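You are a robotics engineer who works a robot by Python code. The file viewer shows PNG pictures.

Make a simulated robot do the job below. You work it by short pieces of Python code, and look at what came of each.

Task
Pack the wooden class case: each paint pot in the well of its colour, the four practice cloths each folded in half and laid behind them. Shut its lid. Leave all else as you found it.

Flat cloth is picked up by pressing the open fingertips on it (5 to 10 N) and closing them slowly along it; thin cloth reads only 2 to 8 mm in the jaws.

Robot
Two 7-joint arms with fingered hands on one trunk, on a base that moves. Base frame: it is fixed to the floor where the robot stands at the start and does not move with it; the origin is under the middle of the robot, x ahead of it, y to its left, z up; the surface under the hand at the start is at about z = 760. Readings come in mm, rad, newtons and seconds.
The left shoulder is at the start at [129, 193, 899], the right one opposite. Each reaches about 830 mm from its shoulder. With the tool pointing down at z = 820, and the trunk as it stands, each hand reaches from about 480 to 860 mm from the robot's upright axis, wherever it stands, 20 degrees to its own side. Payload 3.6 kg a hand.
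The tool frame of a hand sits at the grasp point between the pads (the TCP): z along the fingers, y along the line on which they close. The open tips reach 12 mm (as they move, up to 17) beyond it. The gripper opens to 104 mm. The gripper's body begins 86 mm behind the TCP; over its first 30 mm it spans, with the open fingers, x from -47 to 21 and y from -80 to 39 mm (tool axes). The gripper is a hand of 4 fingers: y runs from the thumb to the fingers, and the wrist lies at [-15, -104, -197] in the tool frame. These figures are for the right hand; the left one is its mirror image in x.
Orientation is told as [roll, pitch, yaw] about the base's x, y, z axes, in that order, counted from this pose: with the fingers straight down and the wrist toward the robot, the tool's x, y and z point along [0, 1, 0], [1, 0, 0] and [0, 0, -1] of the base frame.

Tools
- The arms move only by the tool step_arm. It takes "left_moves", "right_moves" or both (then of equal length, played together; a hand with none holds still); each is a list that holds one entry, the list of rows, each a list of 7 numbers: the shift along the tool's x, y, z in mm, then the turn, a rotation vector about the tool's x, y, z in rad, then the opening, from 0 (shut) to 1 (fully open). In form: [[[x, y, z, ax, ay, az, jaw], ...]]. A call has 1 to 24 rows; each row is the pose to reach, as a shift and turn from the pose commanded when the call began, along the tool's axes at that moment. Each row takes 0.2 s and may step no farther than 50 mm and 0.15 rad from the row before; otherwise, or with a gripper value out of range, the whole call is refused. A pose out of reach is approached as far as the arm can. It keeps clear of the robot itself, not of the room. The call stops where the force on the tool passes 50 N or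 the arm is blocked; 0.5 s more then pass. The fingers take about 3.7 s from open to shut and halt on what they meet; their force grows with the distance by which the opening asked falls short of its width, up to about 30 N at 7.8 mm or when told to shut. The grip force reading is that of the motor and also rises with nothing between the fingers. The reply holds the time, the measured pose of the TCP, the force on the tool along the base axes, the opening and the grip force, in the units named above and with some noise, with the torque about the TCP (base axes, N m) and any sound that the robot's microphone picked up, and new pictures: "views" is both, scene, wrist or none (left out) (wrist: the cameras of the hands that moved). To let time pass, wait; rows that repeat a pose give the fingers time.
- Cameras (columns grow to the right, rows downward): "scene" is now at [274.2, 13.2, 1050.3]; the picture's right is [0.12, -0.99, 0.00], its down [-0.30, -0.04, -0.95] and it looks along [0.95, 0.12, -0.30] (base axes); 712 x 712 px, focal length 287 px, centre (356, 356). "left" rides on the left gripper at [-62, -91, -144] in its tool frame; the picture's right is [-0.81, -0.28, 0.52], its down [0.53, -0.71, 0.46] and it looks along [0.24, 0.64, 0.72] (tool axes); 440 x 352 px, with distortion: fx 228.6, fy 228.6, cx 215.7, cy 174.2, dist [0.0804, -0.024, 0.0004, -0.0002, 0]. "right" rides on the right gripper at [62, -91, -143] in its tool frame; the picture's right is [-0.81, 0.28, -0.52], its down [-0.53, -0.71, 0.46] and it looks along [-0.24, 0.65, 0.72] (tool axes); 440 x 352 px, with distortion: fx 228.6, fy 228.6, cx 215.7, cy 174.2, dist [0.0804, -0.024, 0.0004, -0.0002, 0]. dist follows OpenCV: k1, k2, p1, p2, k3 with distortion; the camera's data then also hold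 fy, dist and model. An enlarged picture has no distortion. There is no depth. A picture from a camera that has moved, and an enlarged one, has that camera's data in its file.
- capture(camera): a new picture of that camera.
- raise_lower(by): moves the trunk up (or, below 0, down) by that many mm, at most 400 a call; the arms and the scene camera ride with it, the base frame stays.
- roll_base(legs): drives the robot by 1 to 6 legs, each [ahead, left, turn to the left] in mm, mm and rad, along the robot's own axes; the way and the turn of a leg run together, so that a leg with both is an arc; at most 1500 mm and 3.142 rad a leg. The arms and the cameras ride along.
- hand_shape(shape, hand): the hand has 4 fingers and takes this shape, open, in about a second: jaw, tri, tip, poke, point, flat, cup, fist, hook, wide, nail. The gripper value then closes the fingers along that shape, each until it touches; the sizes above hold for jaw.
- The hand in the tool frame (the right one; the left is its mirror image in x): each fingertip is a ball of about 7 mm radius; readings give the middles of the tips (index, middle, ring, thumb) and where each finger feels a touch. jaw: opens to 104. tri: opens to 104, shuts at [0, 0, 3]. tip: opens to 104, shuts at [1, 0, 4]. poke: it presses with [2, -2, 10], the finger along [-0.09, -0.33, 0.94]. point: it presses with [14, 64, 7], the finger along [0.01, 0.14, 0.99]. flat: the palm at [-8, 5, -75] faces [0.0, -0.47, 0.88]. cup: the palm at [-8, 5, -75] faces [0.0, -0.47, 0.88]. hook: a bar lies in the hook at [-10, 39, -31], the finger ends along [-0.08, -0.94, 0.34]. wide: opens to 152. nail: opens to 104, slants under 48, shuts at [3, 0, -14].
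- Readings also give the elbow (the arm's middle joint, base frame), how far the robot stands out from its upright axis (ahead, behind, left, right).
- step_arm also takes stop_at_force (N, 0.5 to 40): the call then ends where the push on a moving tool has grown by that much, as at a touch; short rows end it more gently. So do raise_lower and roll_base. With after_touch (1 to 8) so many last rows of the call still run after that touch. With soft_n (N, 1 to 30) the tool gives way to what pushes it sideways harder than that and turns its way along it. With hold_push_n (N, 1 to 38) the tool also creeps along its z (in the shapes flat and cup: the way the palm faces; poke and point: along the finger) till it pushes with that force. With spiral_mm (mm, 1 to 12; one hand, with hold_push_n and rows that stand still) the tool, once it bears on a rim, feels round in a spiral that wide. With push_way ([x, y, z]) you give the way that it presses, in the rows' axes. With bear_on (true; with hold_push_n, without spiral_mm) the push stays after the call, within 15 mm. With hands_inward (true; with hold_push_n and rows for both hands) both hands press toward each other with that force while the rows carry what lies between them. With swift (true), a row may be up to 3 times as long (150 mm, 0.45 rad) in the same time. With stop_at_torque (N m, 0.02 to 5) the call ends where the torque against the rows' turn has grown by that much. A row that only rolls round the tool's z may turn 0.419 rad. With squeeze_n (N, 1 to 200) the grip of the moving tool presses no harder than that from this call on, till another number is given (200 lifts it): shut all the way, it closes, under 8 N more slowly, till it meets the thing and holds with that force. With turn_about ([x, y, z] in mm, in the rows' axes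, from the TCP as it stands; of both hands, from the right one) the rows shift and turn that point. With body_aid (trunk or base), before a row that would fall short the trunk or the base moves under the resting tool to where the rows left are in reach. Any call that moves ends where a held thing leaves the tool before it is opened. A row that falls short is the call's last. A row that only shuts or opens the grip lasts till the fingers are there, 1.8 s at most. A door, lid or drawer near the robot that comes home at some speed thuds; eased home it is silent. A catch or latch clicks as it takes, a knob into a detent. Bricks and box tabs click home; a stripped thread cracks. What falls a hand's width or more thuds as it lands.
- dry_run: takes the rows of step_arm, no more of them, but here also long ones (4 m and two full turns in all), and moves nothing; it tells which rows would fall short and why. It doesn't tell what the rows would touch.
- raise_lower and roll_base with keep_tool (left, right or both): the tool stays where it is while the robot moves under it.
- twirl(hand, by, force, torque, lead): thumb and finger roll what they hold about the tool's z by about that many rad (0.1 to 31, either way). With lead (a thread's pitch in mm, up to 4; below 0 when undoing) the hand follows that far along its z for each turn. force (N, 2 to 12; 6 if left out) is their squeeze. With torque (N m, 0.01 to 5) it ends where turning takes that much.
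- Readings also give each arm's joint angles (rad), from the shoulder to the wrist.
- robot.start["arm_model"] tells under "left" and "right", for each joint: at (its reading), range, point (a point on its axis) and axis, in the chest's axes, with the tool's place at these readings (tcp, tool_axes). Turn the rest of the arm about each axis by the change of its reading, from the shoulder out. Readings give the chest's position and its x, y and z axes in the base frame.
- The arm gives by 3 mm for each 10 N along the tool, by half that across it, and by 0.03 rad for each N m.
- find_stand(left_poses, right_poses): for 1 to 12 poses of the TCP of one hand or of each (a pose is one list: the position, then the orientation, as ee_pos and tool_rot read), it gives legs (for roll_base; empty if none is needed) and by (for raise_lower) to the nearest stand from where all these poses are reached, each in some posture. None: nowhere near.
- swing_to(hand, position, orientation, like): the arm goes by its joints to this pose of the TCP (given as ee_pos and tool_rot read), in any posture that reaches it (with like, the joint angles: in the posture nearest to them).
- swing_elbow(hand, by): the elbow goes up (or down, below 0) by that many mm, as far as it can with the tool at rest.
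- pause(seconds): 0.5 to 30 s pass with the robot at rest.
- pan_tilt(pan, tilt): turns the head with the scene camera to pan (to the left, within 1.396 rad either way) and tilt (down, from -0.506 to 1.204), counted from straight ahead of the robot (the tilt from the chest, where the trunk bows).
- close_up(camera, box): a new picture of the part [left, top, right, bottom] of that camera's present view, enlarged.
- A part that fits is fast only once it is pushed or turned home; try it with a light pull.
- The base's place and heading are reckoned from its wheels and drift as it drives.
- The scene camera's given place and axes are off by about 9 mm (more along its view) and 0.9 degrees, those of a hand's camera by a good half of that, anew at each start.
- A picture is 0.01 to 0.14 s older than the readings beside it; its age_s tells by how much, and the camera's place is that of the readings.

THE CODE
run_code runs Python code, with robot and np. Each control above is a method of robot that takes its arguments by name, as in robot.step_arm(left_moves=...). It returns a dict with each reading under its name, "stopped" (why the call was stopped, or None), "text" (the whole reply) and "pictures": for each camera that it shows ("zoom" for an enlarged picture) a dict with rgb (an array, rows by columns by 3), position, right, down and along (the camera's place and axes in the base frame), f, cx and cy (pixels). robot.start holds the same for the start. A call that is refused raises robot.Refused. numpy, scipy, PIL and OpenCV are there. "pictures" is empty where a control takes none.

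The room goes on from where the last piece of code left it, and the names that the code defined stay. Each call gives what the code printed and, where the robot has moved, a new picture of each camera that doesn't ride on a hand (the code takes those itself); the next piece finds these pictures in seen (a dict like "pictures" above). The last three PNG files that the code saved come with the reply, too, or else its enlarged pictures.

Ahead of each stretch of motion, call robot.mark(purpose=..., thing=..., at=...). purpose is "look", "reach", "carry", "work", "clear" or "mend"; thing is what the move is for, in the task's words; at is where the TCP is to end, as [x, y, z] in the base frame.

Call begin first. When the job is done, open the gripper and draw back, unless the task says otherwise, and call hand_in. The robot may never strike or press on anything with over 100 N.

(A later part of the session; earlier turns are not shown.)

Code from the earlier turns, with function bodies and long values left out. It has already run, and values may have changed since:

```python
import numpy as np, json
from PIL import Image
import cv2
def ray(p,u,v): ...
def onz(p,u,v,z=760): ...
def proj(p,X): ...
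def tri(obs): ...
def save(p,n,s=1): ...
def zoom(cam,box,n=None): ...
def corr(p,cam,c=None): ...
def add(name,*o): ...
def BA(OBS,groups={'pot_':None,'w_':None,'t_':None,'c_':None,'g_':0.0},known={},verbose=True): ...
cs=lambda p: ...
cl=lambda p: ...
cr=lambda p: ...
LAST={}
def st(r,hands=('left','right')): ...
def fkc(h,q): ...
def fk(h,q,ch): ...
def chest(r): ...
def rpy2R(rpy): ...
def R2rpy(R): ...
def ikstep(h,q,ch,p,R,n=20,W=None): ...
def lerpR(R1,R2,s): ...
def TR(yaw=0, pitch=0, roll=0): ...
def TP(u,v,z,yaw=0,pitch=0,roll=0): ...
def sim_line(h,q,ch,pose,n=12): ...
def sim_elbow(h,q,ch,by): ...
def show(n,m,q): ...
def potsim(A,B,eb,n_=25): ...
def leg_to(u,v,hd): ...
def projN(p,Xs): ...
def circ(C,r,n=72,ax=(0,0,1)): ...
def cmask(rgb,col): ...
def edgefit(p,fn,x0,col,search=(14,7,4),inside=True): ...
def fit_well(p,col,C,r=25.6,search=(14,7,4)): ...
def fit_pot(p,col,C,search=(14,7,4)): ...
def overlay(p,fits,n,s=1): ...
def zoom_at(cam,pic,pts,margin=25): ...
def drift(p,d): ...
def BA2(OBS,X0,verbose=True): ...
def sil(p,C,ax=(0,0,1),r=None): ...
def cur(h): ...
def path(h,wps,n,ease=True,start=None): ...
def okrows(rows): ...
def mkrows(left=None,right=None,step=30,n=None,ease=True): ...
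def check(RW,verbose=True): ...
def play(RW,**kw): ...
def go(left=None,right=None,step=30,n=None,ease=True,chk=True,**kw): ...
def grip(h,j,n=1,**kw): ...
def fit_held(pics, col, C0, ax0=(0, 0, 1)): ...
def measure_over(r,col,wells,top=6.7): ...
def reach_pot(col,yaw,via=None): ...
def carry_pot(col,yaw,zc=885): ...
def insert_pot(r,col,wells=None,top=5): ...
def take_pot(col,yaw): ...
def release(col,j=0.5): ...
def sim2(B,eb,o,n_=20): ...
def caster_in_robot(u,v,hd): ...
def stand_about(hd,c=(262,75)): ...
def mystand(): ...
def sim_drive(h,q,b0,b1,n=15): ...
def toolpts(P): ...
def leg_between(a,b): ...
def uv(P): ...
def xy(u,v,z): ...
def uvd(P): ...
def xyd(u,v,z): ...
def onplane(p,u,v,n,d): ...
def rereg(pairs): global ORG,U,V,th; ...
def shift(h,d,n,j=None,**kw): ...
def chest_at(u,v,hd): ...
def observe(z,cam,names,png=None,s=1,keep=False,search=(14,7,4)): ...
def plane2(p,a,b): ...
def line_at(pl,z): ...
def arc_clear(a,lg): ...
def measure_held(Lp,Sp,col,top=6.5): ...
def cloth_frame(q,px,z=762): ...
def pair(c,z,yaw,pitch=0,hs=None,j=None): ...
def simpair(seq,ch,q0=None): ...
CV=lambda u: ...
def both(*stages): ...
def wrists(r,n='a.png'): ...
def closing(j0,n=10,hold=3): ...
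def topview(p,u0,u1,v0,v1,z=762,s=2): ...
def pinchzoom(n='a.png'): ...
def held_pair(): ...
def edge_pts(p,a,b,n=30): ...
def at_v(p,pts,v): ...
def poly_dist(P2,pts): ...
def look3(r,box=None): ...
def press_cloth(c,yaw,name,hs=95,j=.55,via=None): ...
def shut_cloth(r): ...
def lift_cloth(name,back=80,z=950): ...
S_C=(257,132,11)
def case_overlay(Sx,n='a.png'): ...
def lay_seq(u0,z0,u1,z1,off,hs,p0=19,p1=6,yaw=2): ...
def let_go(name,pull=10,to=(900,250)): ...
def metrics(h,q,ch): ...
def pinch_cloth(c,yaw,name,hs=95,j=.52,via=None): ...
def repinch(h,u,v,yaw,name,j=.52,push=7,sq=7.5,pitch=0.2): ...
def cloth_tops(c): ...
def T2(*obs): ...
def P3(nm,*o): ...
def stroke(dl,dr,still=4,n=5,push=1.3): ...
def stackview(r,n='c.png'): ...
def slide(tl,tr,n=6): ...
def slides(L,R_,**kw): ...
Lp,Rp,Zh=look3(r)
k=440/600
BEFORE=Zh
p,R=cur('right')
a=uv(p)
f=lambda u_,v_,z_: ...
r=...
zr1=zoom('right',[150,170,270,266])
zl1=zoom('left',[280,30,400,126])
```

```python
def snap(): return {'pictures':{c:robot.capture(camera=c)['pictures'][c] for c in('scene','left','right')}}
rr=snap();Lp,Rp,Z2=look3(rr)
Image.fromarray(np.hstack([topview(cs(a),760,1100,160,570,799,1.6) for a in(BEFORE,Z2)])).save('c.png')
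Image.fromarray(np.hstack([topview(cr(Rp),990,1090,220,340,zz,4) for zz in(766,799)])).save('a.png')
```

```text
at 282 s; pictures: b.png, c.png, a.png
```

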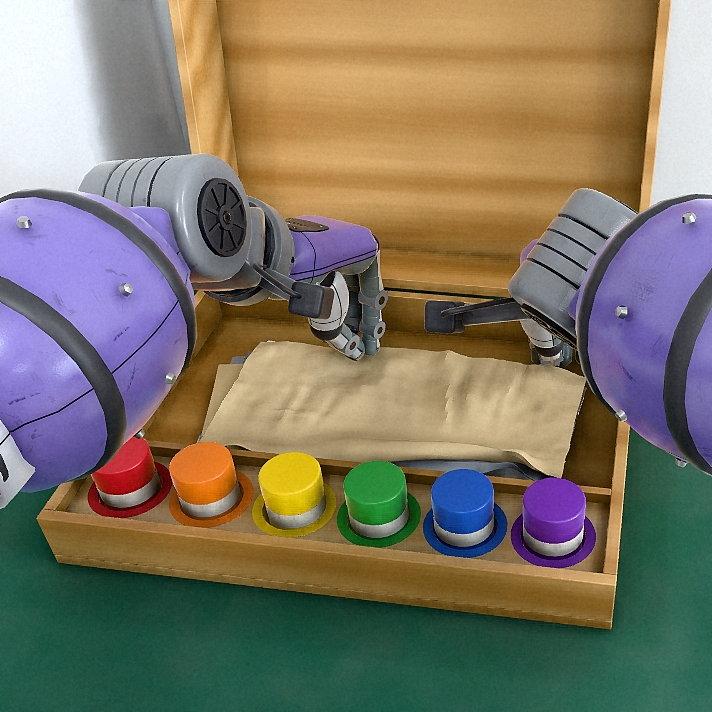

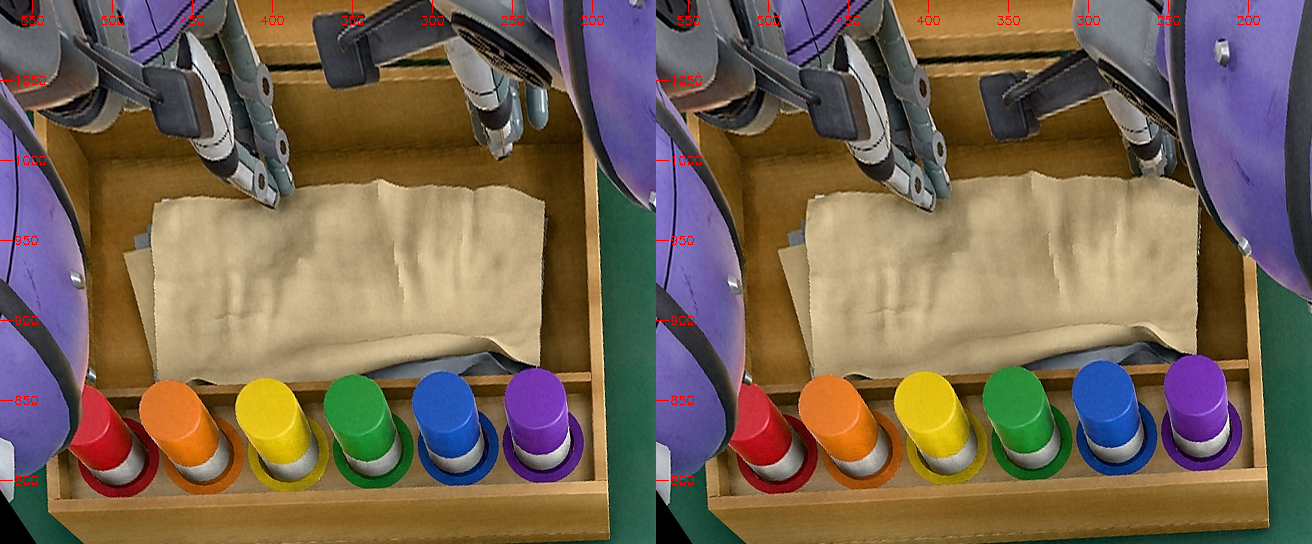

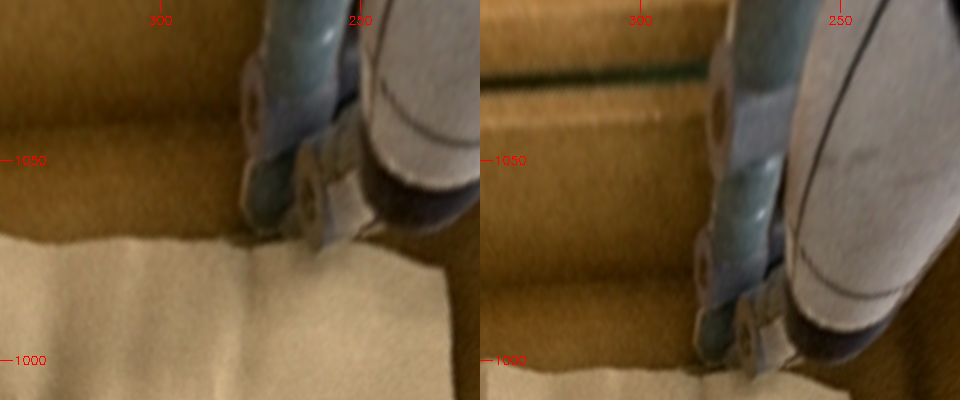

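```python
BEFORE=Z2
p,R=cur('left');a=uv(p);f=lambda u_,v_,z_:[*(xyd(u_-a[0],v_-a[1],z_-a[2])@R),0,0,0,0]
r=play({'left':np.array([f(997.5,408,787.5)]+[f(997.5,408,785.5)]*4+[f(997.5-4*s,408+14*s,785.5) for s in(.2,.4,.6,.8,1)])},hold_push_n=1.6)
Lp,Rp,Zh=stackview(snap());print(LAST['right_wrist_force'])
```

```text
right_still pressing with : 5
left joints allow a turn about the tool's z of : [0.0, -1.047]
stops so far : 1
left uvz [994.6 421.8 783.1] rot [0.0, -0.18, -0.548] F [0.8, -1.6, 1.9] open 0.0 grip 14.1 elbow [576.9 440.7 992. ] q [1.705, 0.22, -0.784, 0.553, 1.026, -0.728, -0.335]
t 284.8 base uv [258.5 128.8] head 11.0 chest [353.1, 29.3, 1113.4] [0.8341, -0.1271, -0.5367]
[-0.1, 0.4, 5.2]
at 285 s; pictures: scene, a.png, b.png, c.png
```

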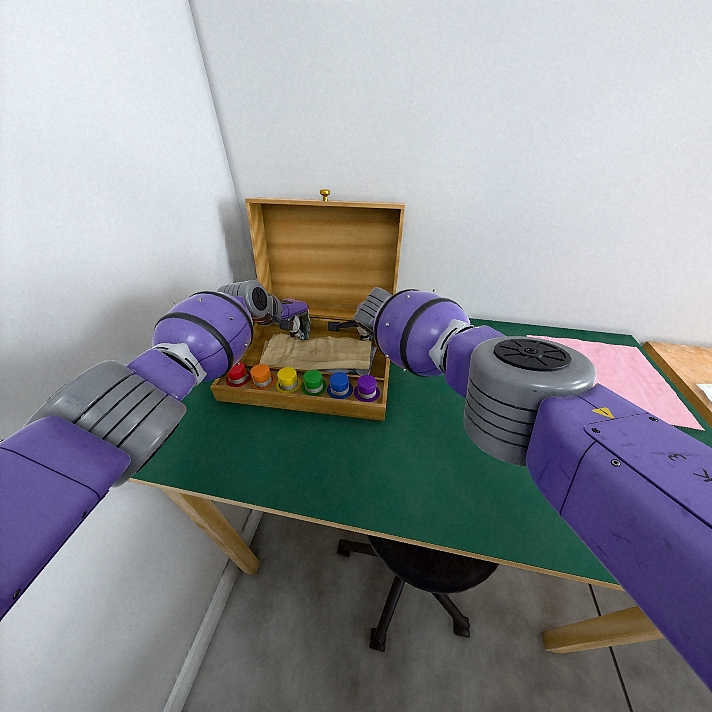

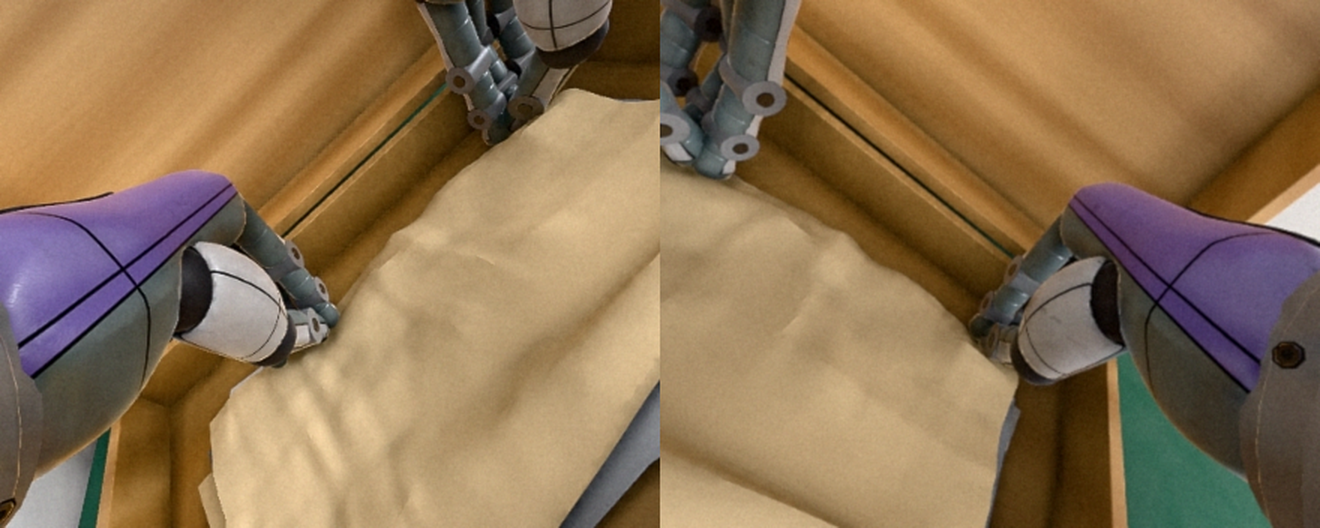

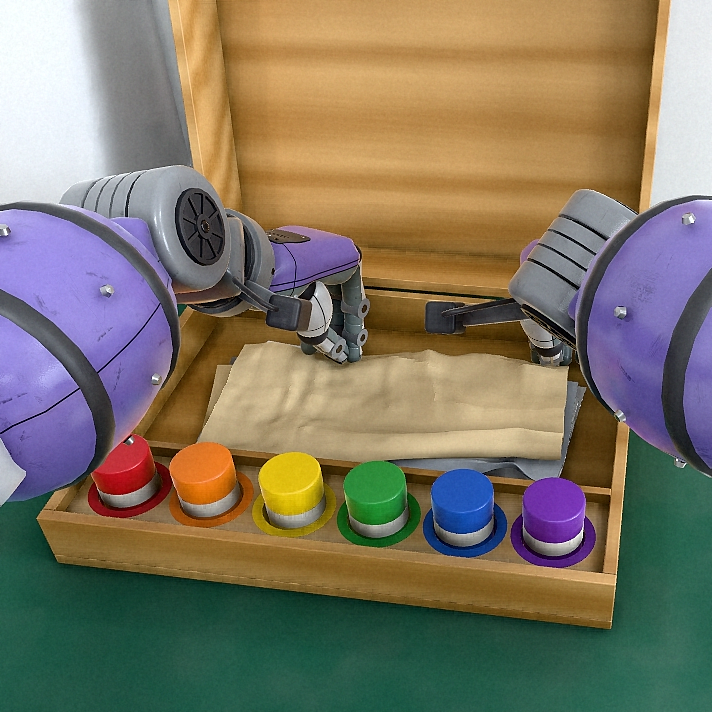

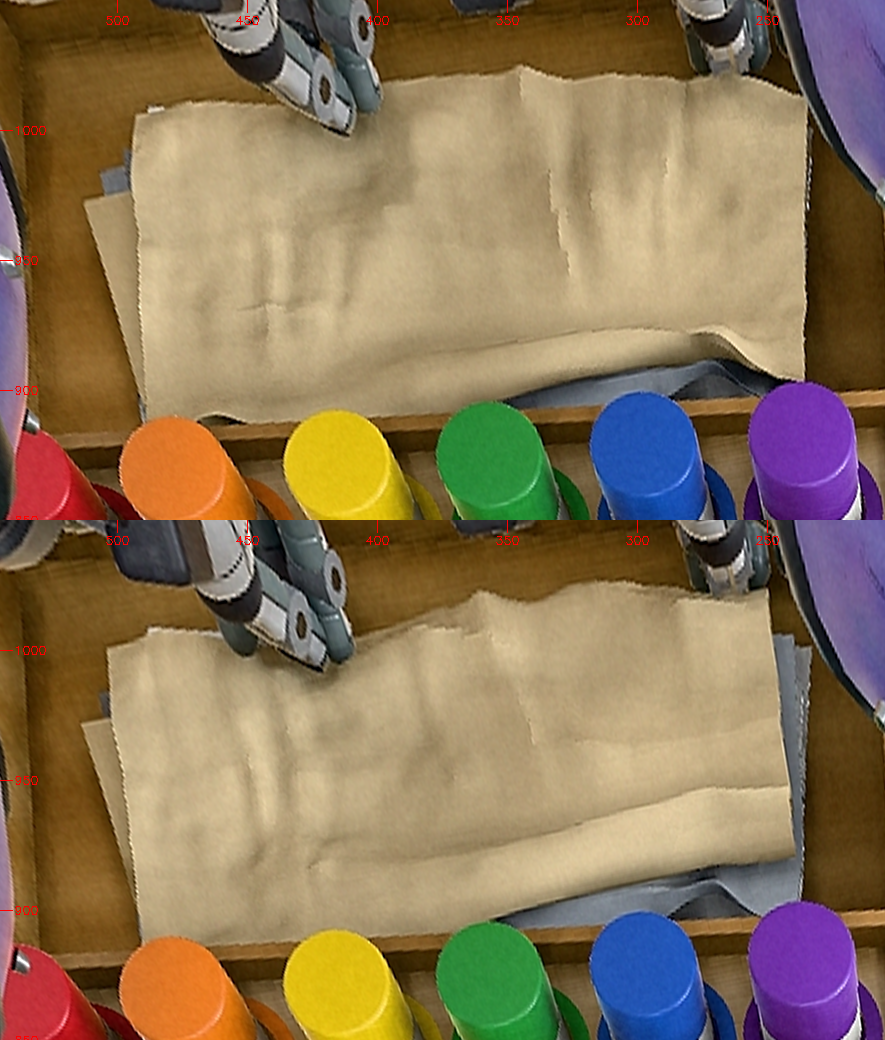

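```python
p,R=cur('left');a=uv(p);f=lambda du,dv:[*(xyd(du,dv,0)@R),0,0,0,0]
r=play({'left':np.array([f(-12*s,9*s) for s in(.2,.4,.6,.8,1)])},hold_push_n=1.6)
Lp,Rp,Zh=stackview(snap());print(LAST['right_wrist_force'])
```

```text
right_still pressing with : 5
left joints allow a turn about the tool's z of : [0.175, -1.222]
stops so far : 1
left uvz [982.5 430.3 783.4] rot [0.002, -0.181, -0.55] F [1.4, -2.4, 3.7] open 0.0 grip 14.4 elbow [562.3 460.9 978. ] q [1.651, 0.293, -0.787, 0.702, 0.997, -0.759, -0.262]
t 286.2 base uv [258.5 128.8] head 11.0 chest [353.1, 29.2, 1113.4] [0.8342, -0.1271, -0.5366]
[0.4, 0.8, 4.8]
at 286 s; pictures: scene, a.png, b.png, c.png
```

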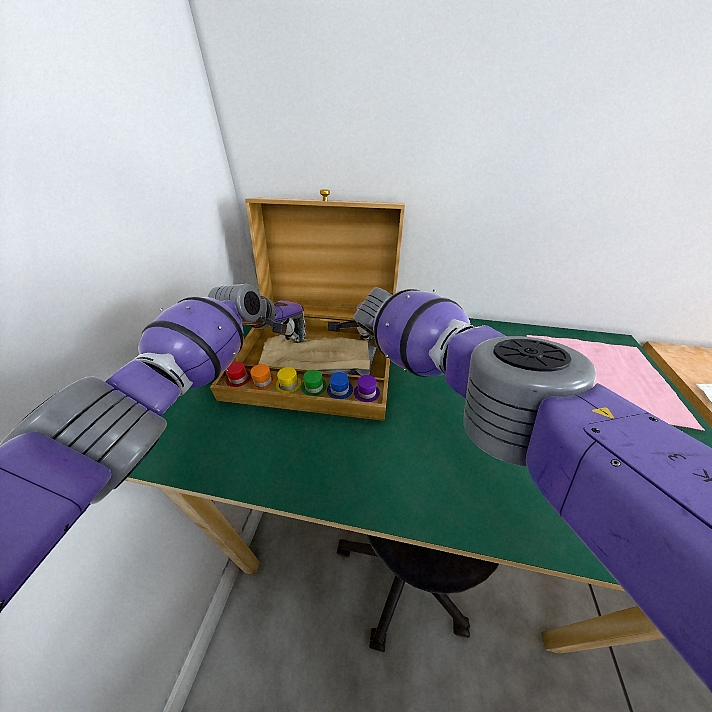

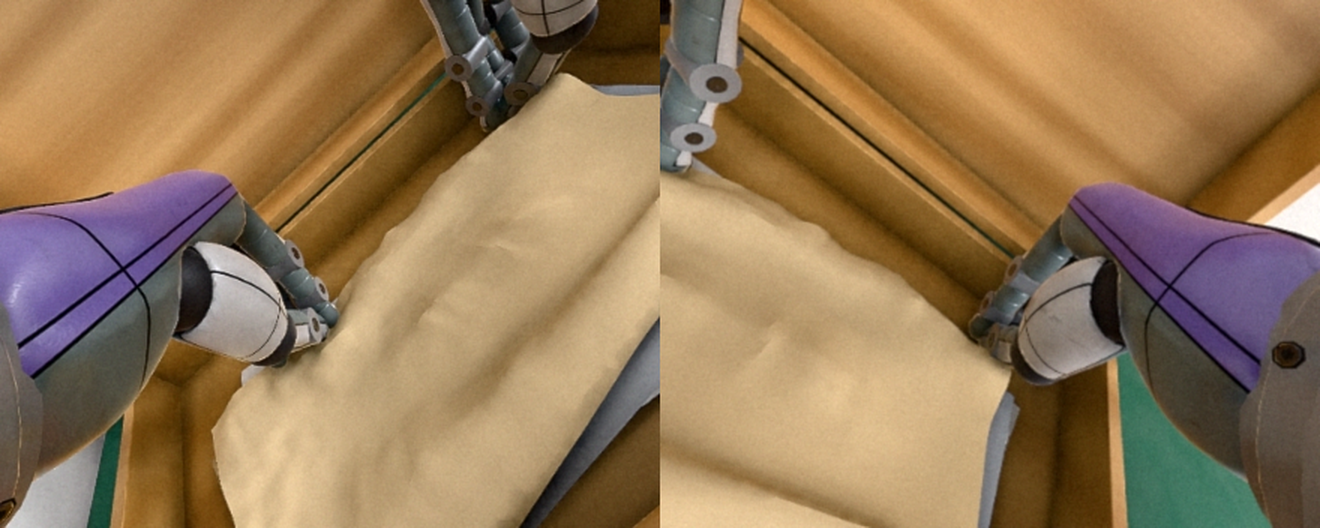

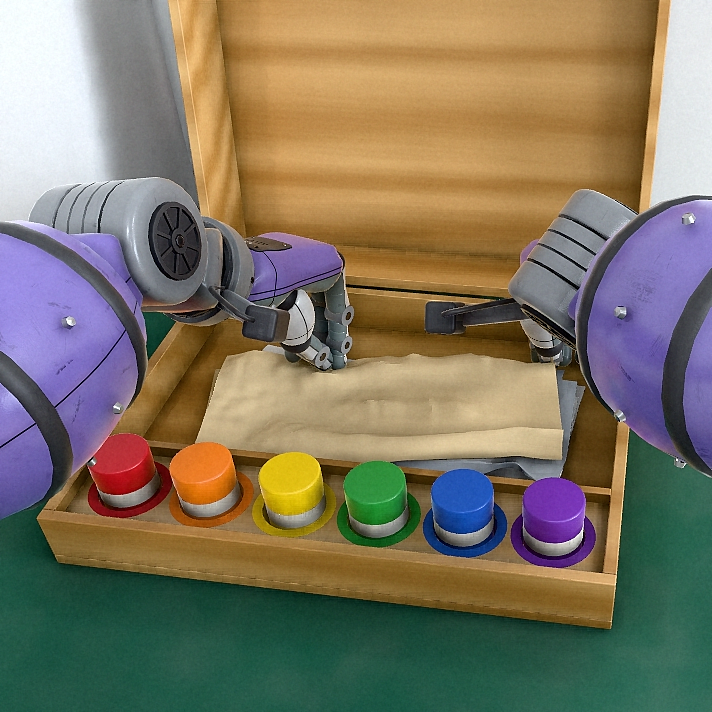

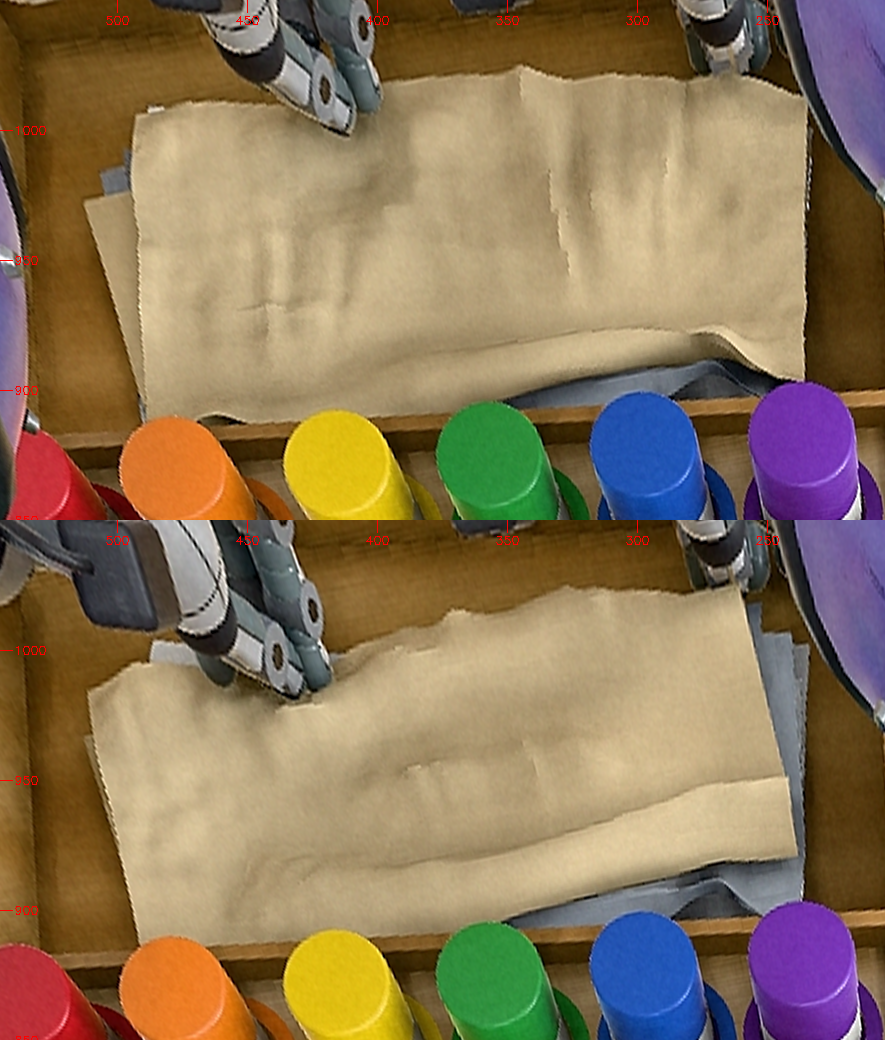

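```python
Sx=robot.capture(camera='scene')['pictures']['scene']
for nm,px in(('caster1',(377,648)),('caster2',(462,634)),('leg',(545,640)),('leg',(552,652))): print(nm,uv(onz(cs(Sx),*px,0)).round())
S_P=(285,-182,-4);cP=np.array([1022,-277.])
a=mystand();lg=leg_between(a,S_P);print(lg,arc_clear(a,lg))
def carry_to(c,yaw,s0,s1):
    h0,h1=np.radians(s0[2]),np.radians(s1[2]);d=np.array(c[:2])-s0[:2];w=h1-h0
    return np.array(s1[:2])+np.array([[np.cos(w),-np.sin(w)],[np.sin(w),np.cos(w)]])@d,yaw+s1[2]-s0[2]
ch_,yw_=carry_to(cP-[70,0],0,np.array(S_P,float),np.array(a));print(ch_,yw_)
L0,R0=uv(cur('left')[0]),uv(cur('right')[0])
seq=[('up',{'left':TP(L0[0]-2,L0[1],815,-10,10),'right':TP(R0[0]-12,R0[1],815,12,13)}),('b',{'left':TP(960,390,870,0,8),'right':TP(990,215,870,13,8)}),('hov',pair(ch_,895,yw_,5,95))]
Q=simpair(seq,chest(LAST))
for h in Q:
    for s in(.25,.5,.75,1):
        chs=chest_at(*(np.array(a)*(1-s)+np.array(S_P)*s));print(h,s,uv(fk(h,Q[h],chs)[0]).round(),np.round(metrics(h,Q[h],chs)[:2]),metrics(h,Q[h],chs)[4].round())
Q2=simpair([('h',pair(cP-[5,0],822,0,1,95)),('p',pair(cP,771,0,0,95)),('l1',pair(cP-[7,0],865,0,5,93)),('l2',pair(cP-[34,0],920,0,10,93)),('l3',pair(cP-[85,0],968,0,13,93))],chest_at(*S_P),Q)
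for h in Q2:
    for s in(.25,.5,.75,1):
        chs=chest_at(*(np.array(S_P)*(1-s)+np.array(S_C)*s));print(h,s,uv(fk(h,Q2[h],chs)[0]).round(),np.round(metrics(h,Q2[h],chs)[:2]),metrics(h,Q2[h],chs)[4].round())
```

```text
caster1 [539. 127.   0.]
caster2 [ 621. -124.    0.]
leg [ 657. -371.    0.]
leg [ 634. -384.    0.]
[7.625556814246069, -312.6950659259298, -0.26096012403912405] [[263.0, 18.0], [258.0, 95.0], [250.0, 170.0], [237.0, 246.0], [221.0, 320.0]]
[927.4 209.1] 14.951913728652265
left
up           wall    98 tab    89 lim 0.67@4 err 0.0 elbow [559. 472. 985.] [1.67, 0.33, -0.8, 0.82, 0.93, -0.84, -0.12]
b            wall    89 tab   110 lim 0.74@2 err 0.1 elbow [556. 480. 988.] [1.68, 0.36, -0.84, 1.15, 0.66, -1.11, 0.38]
hov          wall    91 tab   101 lim 0.46@6 err 0.1 elbow [567. 448. 978.] [1.66, 0.26, -0.91, 1.47, 0.41, -1.55, 0.88]
right
up           wall   428 tab    89 lim 0.36@2 err 0.1 elbow [ 675.   23. 1043.] [1.95, 0.08, -1.65, 0.76, 0.76, -0.77, 1.06]
b            wall   402 tab   127 lim 0.49@2 err 0.0 elbow [ 686.  -54. 1079.] [2.06, 0.33, -1.62, 1.13, 0.89, -0.96, 1.01]
hov          wall   322 tab   186 lim 0.75@2 err 0.0 elbow [ 664. -159. 1097.] [2.12, 0.67, -1.61, 1.51, 0.99, -1.02, 0.94]
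left 0.25 [920. 176. 893.] [226.  97.] [594. 344. 977.]
left 0.5 [933.  55. 893.] [325.  97.] [619. 245. 977.]
left 0.75 [944. -66. 893.] [426.  97.] [643. 144. 977.]
left 1 [ 952. -187.  893.] [528.  97.] [665.  42. 977.]
right 0.25 [957. -10. 893.] [224. 208.] [ 652. -267. 1095.]
right 0.5 [ 958. -133.  893.] [141. 208.] [ 637. -369. 1095.]
right 0.75 [ 956. -255.  893.] [ 81. 208.] [ 621. -470. 1095.]
right 1 [ 952. -377.  893.] [ 62. 208.] [ 603. -569. 1095.]
left
h            wall   530 tab    97 lim 0.47@6 err 0.1 elbow [672.  -4. 988.] [1.71, 0.11, -0.92, 0.93, 0.44, -1.22, 0.72]
p            wall   573 tab    94 lim 0.46@2 err 0.0 elbow [667. -22. 980.] [1.68, 0.06, -0.93, 0.75, 0.43, -1.08, 0.7]
l1           wall   560 tab    97 lim 0.47@2 err 0.0 elbow [674.  10. 993.] [1.73, 0.16, -0.91, 1.08, 0.41, -1.3, 0.77]
l2           wall   535 tab   112 lim 0.55@6 err 0.0 elbow [673.  35. 994.] [1.72, 0.24, -0.9, 1.37, 0.38, -1.45, 0.84]
l3           wall   516 tab   114 lim 0.35@6 err 0.0 elbow [671.  54. 996.] [1.73, 0.3, -0.89, 1.67, 0.37, -1.66, 0.92]
right
h            wall    46 tab   157 lim 0.79@2 err 0.1 elbow [ 643. -492. 1060.] [2.0, 0.39, -1.61, 0.93, 1.14, -0.86, 0.65]
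p            wall    40 tab   108 lim 0.70@2 err 0.0 elbow [ 647. -466. 1034.] [1.92, 0.3, -1.6, 0.75, 1.17, -0.77, 0.56]
l1           wall    40 tab   112 lim 0.72@2 err 0.0 elbow [ 636. -513. 1079.] [2.07, 0.46, -1.61, 1.09, 1.07, -0.89, 0.75]
l2           wall    55 tab   187 lim 0.82@1 err 0.0 elbow [ 615. -552. 1102.] [2.14, 0.61, -1.6, 1.39, 0.96, -0.97, 0.92]
l3           wall    68 tab   221 lim 0.75@1 err 0.0 elbow [ 586. -589. 1122.] [2.22, 0.75, -1.57, 1.71, 0.91, -1.1, 1.05]
left 0.25 [929. -63. 968.] [413. 116.] [648. 157. 996.]
left 0.5 [918.  58. 968.] [311. 116.] [623. 259. 996.]
left 0.75 [904. 179. 968.] [210. 116.] [596. 360. 996.]
left 1 [887. 299. 968.] [110. 119.] [569. 460. 996.]
right 0.25 [ 941. -248.  968.] [ 92. 242.] [ 605. -490. 1122.]
right 0.5 [ 942. -126.  968.] [140. 242.] [ 622. -389. 1122.]
right 0.75 [940.  -4. 968.] [216. 242.] [ 638. -287. 1122.]
right 1 [935. 119. 968.] [306. 242.] [ 653. -183. 1122.]
at 286 s; pictures: none, as the robot has not moved
```

```python
robot.mark(purpose='clear',thing='tan practice cloth',at=pair(ch_,895,yw_,5,95)['left'][0].tolist())
hv=pair(ch_,895,yw_,5,95,.52)
r=go(left=[(*TP(L0[0],L0[1],796,-12,10),0),(*TP(L0[0]-3,L0[1]-2,820,-10,10),.05),(*TP(960,390,870,0,8),.3),hv['left']],
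     right=[(*TP(R0[0]-3,R0[1],793,12,13),0),(*TP(R0[0]-14,R0[1]-2,820,12,13),.05),(*TP(990,215,870,13,8),.3),hv['right']],n=12,views='both')
Lp,Rp,Zh=stackview(r)
```

```text
left[12]     wall    87 tab    97 lim 0.46@6 err 0.1 elbow [567. 450. 981.] [1.67, 0.26, -0.92, 1.47, 0.42, -1.54, 0.89]
right[12]    wall   322 tab    99 lim 0.39@2 err 0.1 elbow [ 664. -159. 1097.] [2.12, 0.67, -1.61, 1.5, 0.99, -1.03, 0.94]
dry: ['every row is in reach']
left joints allow a turn about the tool's z of : [1.745, -1.396]
right joints allow a turn about the tool's z of : [1.745, -1.396]
stops so far : 1
left uvz [903.5 301.6 893.9] rot [0.0, -0.085, -0.082] F [0.4, -0.4, -0.2] open 52.4 grip 0.0 elbow [568.5 449.4 977. ] q [1.672, 0.26, -0.909, 1.471, 0.417, -1.55, 0.878]
right uvz [952.7 117.2 892.5] rot [0.0, -0.087, -0.082] F [0.7, 0.0, 0.0] open 51.8 grip 0.0 elbow [ 665.4 -159.4 1094. ] q [2.122, 0.675, -1.609, 1.508, 0.986, -1.025, 0.942]
t 289.2 base uv [258.5 128.8] head 11.0 chest [354.3, 29.2, 1111.0] [0.8325, -0.1268, -0.5393]
at 289 s; pictures: scene, a.png, b.png, c.png
```

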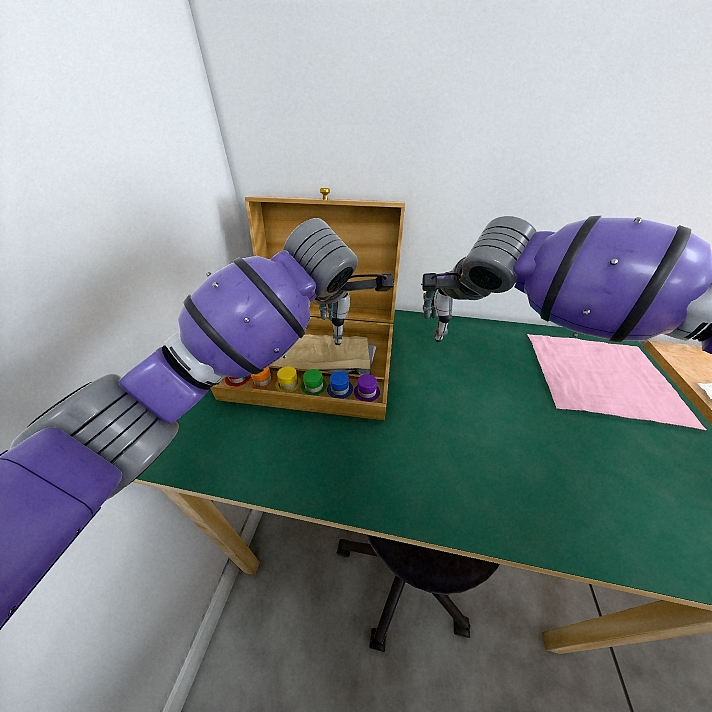

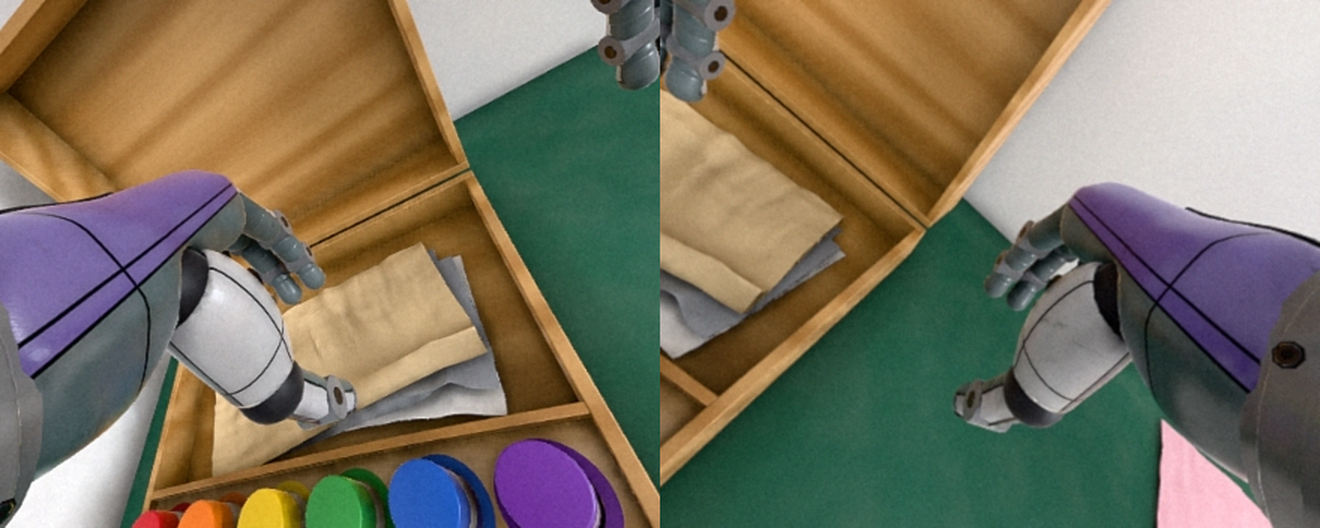

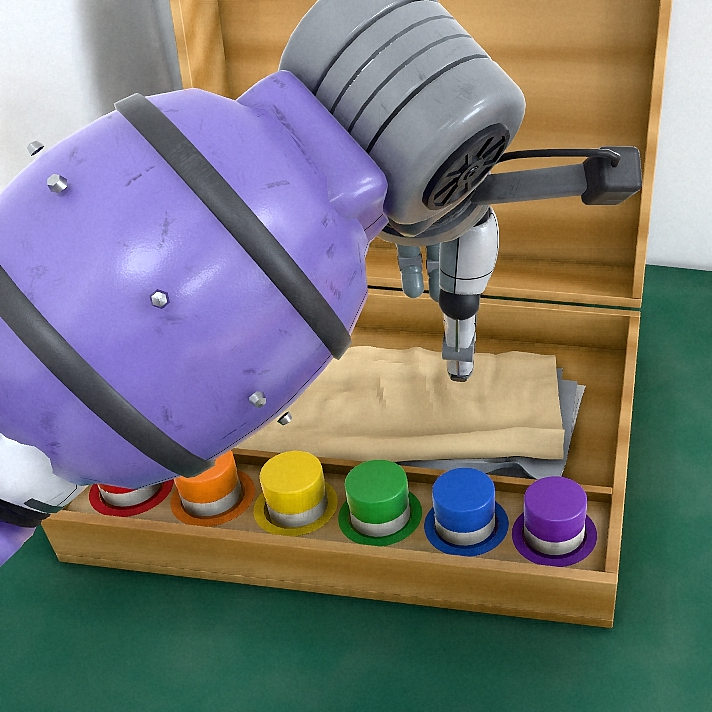

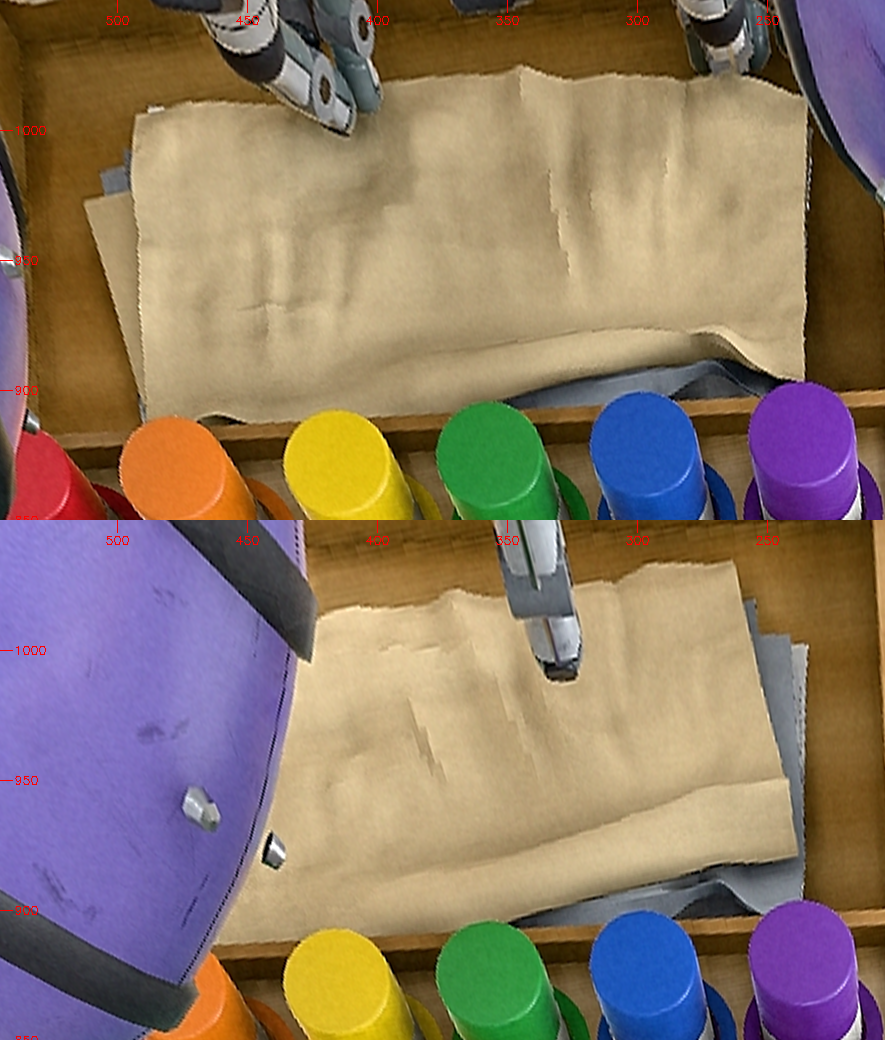

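```python
print(LAST['time_s'],mystand())
for nm,pic,px in(('FR',Zh,(618,574)),('BR',Zh,(640,313)),('FL',Z2,(37,516))): print(nm,uv(onz(cs(pic),*px,799)).round(1))
P3('BR',(cs(Zh),640,313),(cl(Lp),473/1.5,171/1.5),(cr(Rp),(927-660)/1.5,230/1.5))
lg=leg_between(mystand(),S_P)
robot.mark(purpose='reach',thing='pink practice cloth',at=xy(952,-182,893).tolist())
r=robot.roll_base(legs=[lg]);st(r);print(r['stopped'])
rr=snap();wrists(rr,'a.png')
Image.fromarray(np.hstack([topview(corr(rr['pictures'][h],h),860,1180,-440,-120,762,1.5) for h in('scene','left','right')])).save('c.png')
```

```text
289.2 (np.float64(258.505197162995), np.float64(128.7738965822274), np.float64(10.951913728652265))
FR [807.9 188.2 799. ]
BR [1067.7  202.5  799. ]
FL [783.4 537.7 799. ]
BR [1073.1  202.   795.7] [0.8, 1.4, 1.4]
stops so far : 1
left uvz [ 953.1 -169.   893.9] rot [0.002, -0.086, -0.328] F [0.4, -0.6, -0.4] open 52.4 grip 0.1 elbow [664.2  55.6 977. ] q [1.672, 0.258, -0.909, 1.471, 0.419, -1.55, 0.878]
right uvz [ 955.7 -360.   892.2] rot [0.002, -0.087, -0.328] F [0.5, -0.3, -0.1] open 52.0 grip 0.1 elbow [ 608.7 -557.5 1094. ] q [2.122, 0.675, -1.609, 1.508, 0.988, -1.023, 0.942]
t 292.4 base uv [ 286.8 -174.7] head -3.2 chest [272.8, -286.2, 1111.0] [0.7766, -0.3254, -0.5394]
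None
at 292 s; pictures: scene, a.png, c.png
```

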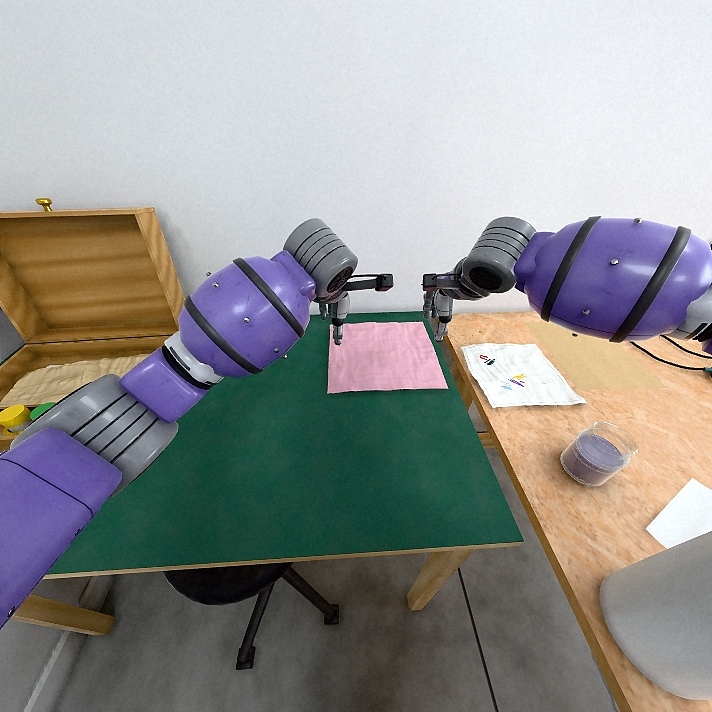

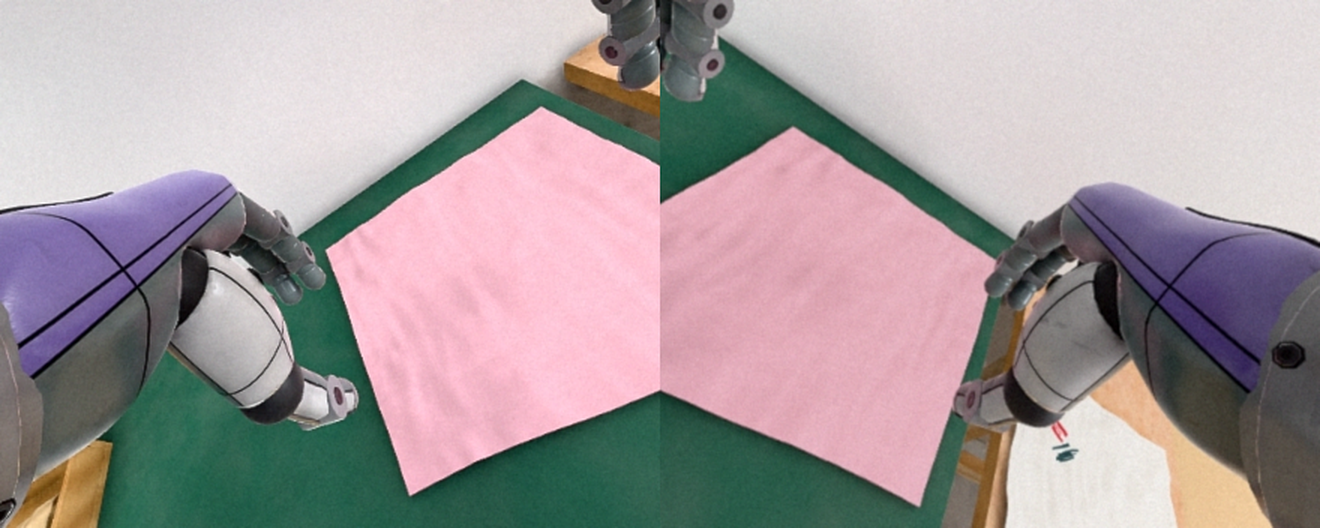

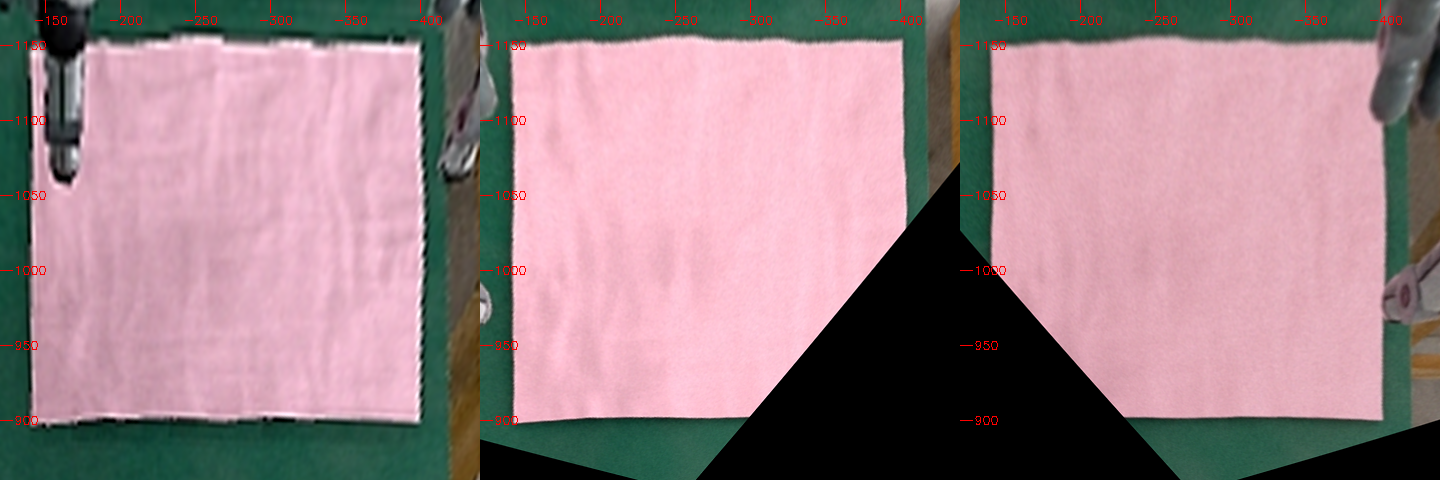

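```python
cP=np.array([1026.,-271.5]);j=.52
fin={'left':TP(cP[0]+2,cP[1]+95,779,0,0.2)+(j,),'right':TP(cP[0]-2,cP[1]-95,779,0,-0.2)+(j,)}
robot.mark(purpose='reach',thing='pink practice cloth',at=(fin['left'][0]-[0,0,7]).tolist())
go(**both(pair(cP-[8,0],825,0,1,95,j),fin),step=18)
robot.mark(purpose='work',thing='pink practice cloth (pinch)',at=(fin['left'][0]-[0,0,7]).tolist())
rows=np.array([[0,0,0,0,0,0,j]]*5+[[0,0,0,0,0,0,0]]*10,float)
r=play({'left':rows,'right':rows},hold_push_n=7,squeeze_n=7.5,views='both');print(r['left_fingertips'],r['right_fingertips']);pinchzoom('a.png')
c=cP
z=zoom_at('scene',r['pictures']['scene'],[xy(c[0]+a,c[1]+b,762) for a in(-130,130) for b in(-130,130)],20);save(z,'b.png')
Image.fromarray(np.hstack([topview(cs(z),c[0]-150,c[0]+150,c[1]-150,c[1]+150,762,1.4)]+[topview(corr(r['pictures'][h],h),c[0]-150,c[0]+150,c[1]-150,c[1]+150,762,1.4) for h in('left','right')])).save('c.png')
```

```text
left[8]      wall   521 tab   100 lim 0.41@2 err 0.0 elbow [669. -22. 989.] [1.72, 0.01, -0.94, 0.68, 0.45, -1.06, 0.68]
right[8]     wall    45 tab   117 lim 0.74@2 err 0.0 elbow [ 650. -465. 1038.] [1.94, 0.34, -1.61, 0.79, 1.17, -0.79, 0.57]
dry: ['every row is in reach']
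left joints allow a turn about the tool's z of : [0.524, -0.349]
right joints allow a turn about the tool's z of : [0.698, -0.349]
stops so far : 1
left uvz [1027.7 -176.2  779.7] rot [-0.003, -0.007, -0.342] F [0.3, -0.6, -0.2] open 52.4 grip 0.1 elbow [668.3 -21.5 987. ] q [1.71, 0.01, -0.911, 0.691, 0.422, -1.063, 0.668]
right uvz [1023.8 -366.3  779. ] rot [0.0, 0.002, -0.342] F [0.5, 0.0, 0.0] open 52.0 grip 0.0 elbow [ 649.8 -464.3 1038. ] q [1.936, 0.346, -1.607, 0.792, 1.166, -0.785, 0.574]
t 294.6 base uv [ 286.8 -174.5] head -3.1 chest [272.8, -285.4, 1111.9] [0.7771, -0.3258, -0.5385]
left_mean force : [1.0, -0.97, 5.9]
right_mean force : [1.84, -0.49, 6.03]
left joints allow a turn about the tool's z of : [0.524, -0.349]
right joints allow a turn about the tool's z of : [0.698, -0.349]
stops so far : 1
left uvz [1028.7 -177.2  771.7] rot [-0.005, -0.016, -0.346] F [1.8, -2.5, 5.8] open 12.4 grip 7.6 elbow [666.4 -25.3 985. ] q [1.702, 0.0, -0.911, 0.661, 0.412, -1.026, 0.667]
right uvz [1025.5 -365.6  771.8] rot [0.002, -0.007, -0.342] F [2.5, -1.1, 8.7] open 3.4 grip 7.6 elbow [ 650.3 -459.9 1033. ] q [1.918, 0.328, -1.602, 0.759, 1.164, -0.763, 0.562]
t 299.9 base uv [ 286.7 -174.5] head -3.1 chest [271.9, -285.2, 1111.9] [0.7774, -0.326, -0.5379]
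[[-6.5, -0.3, 2.4], [11.2, 18.1, 2.9], [29.1, 5.2, 0.8], [-1.4, -10.9, 1.0]] [[6.1, 2.1, 2.9], [-11.1, 3.3, 2.8], [-27.7, 0.4, 0.7], [1.7, -10.5, 1.9]]
at 300 s; pictures: scene, a.png, b.png, c.png
```

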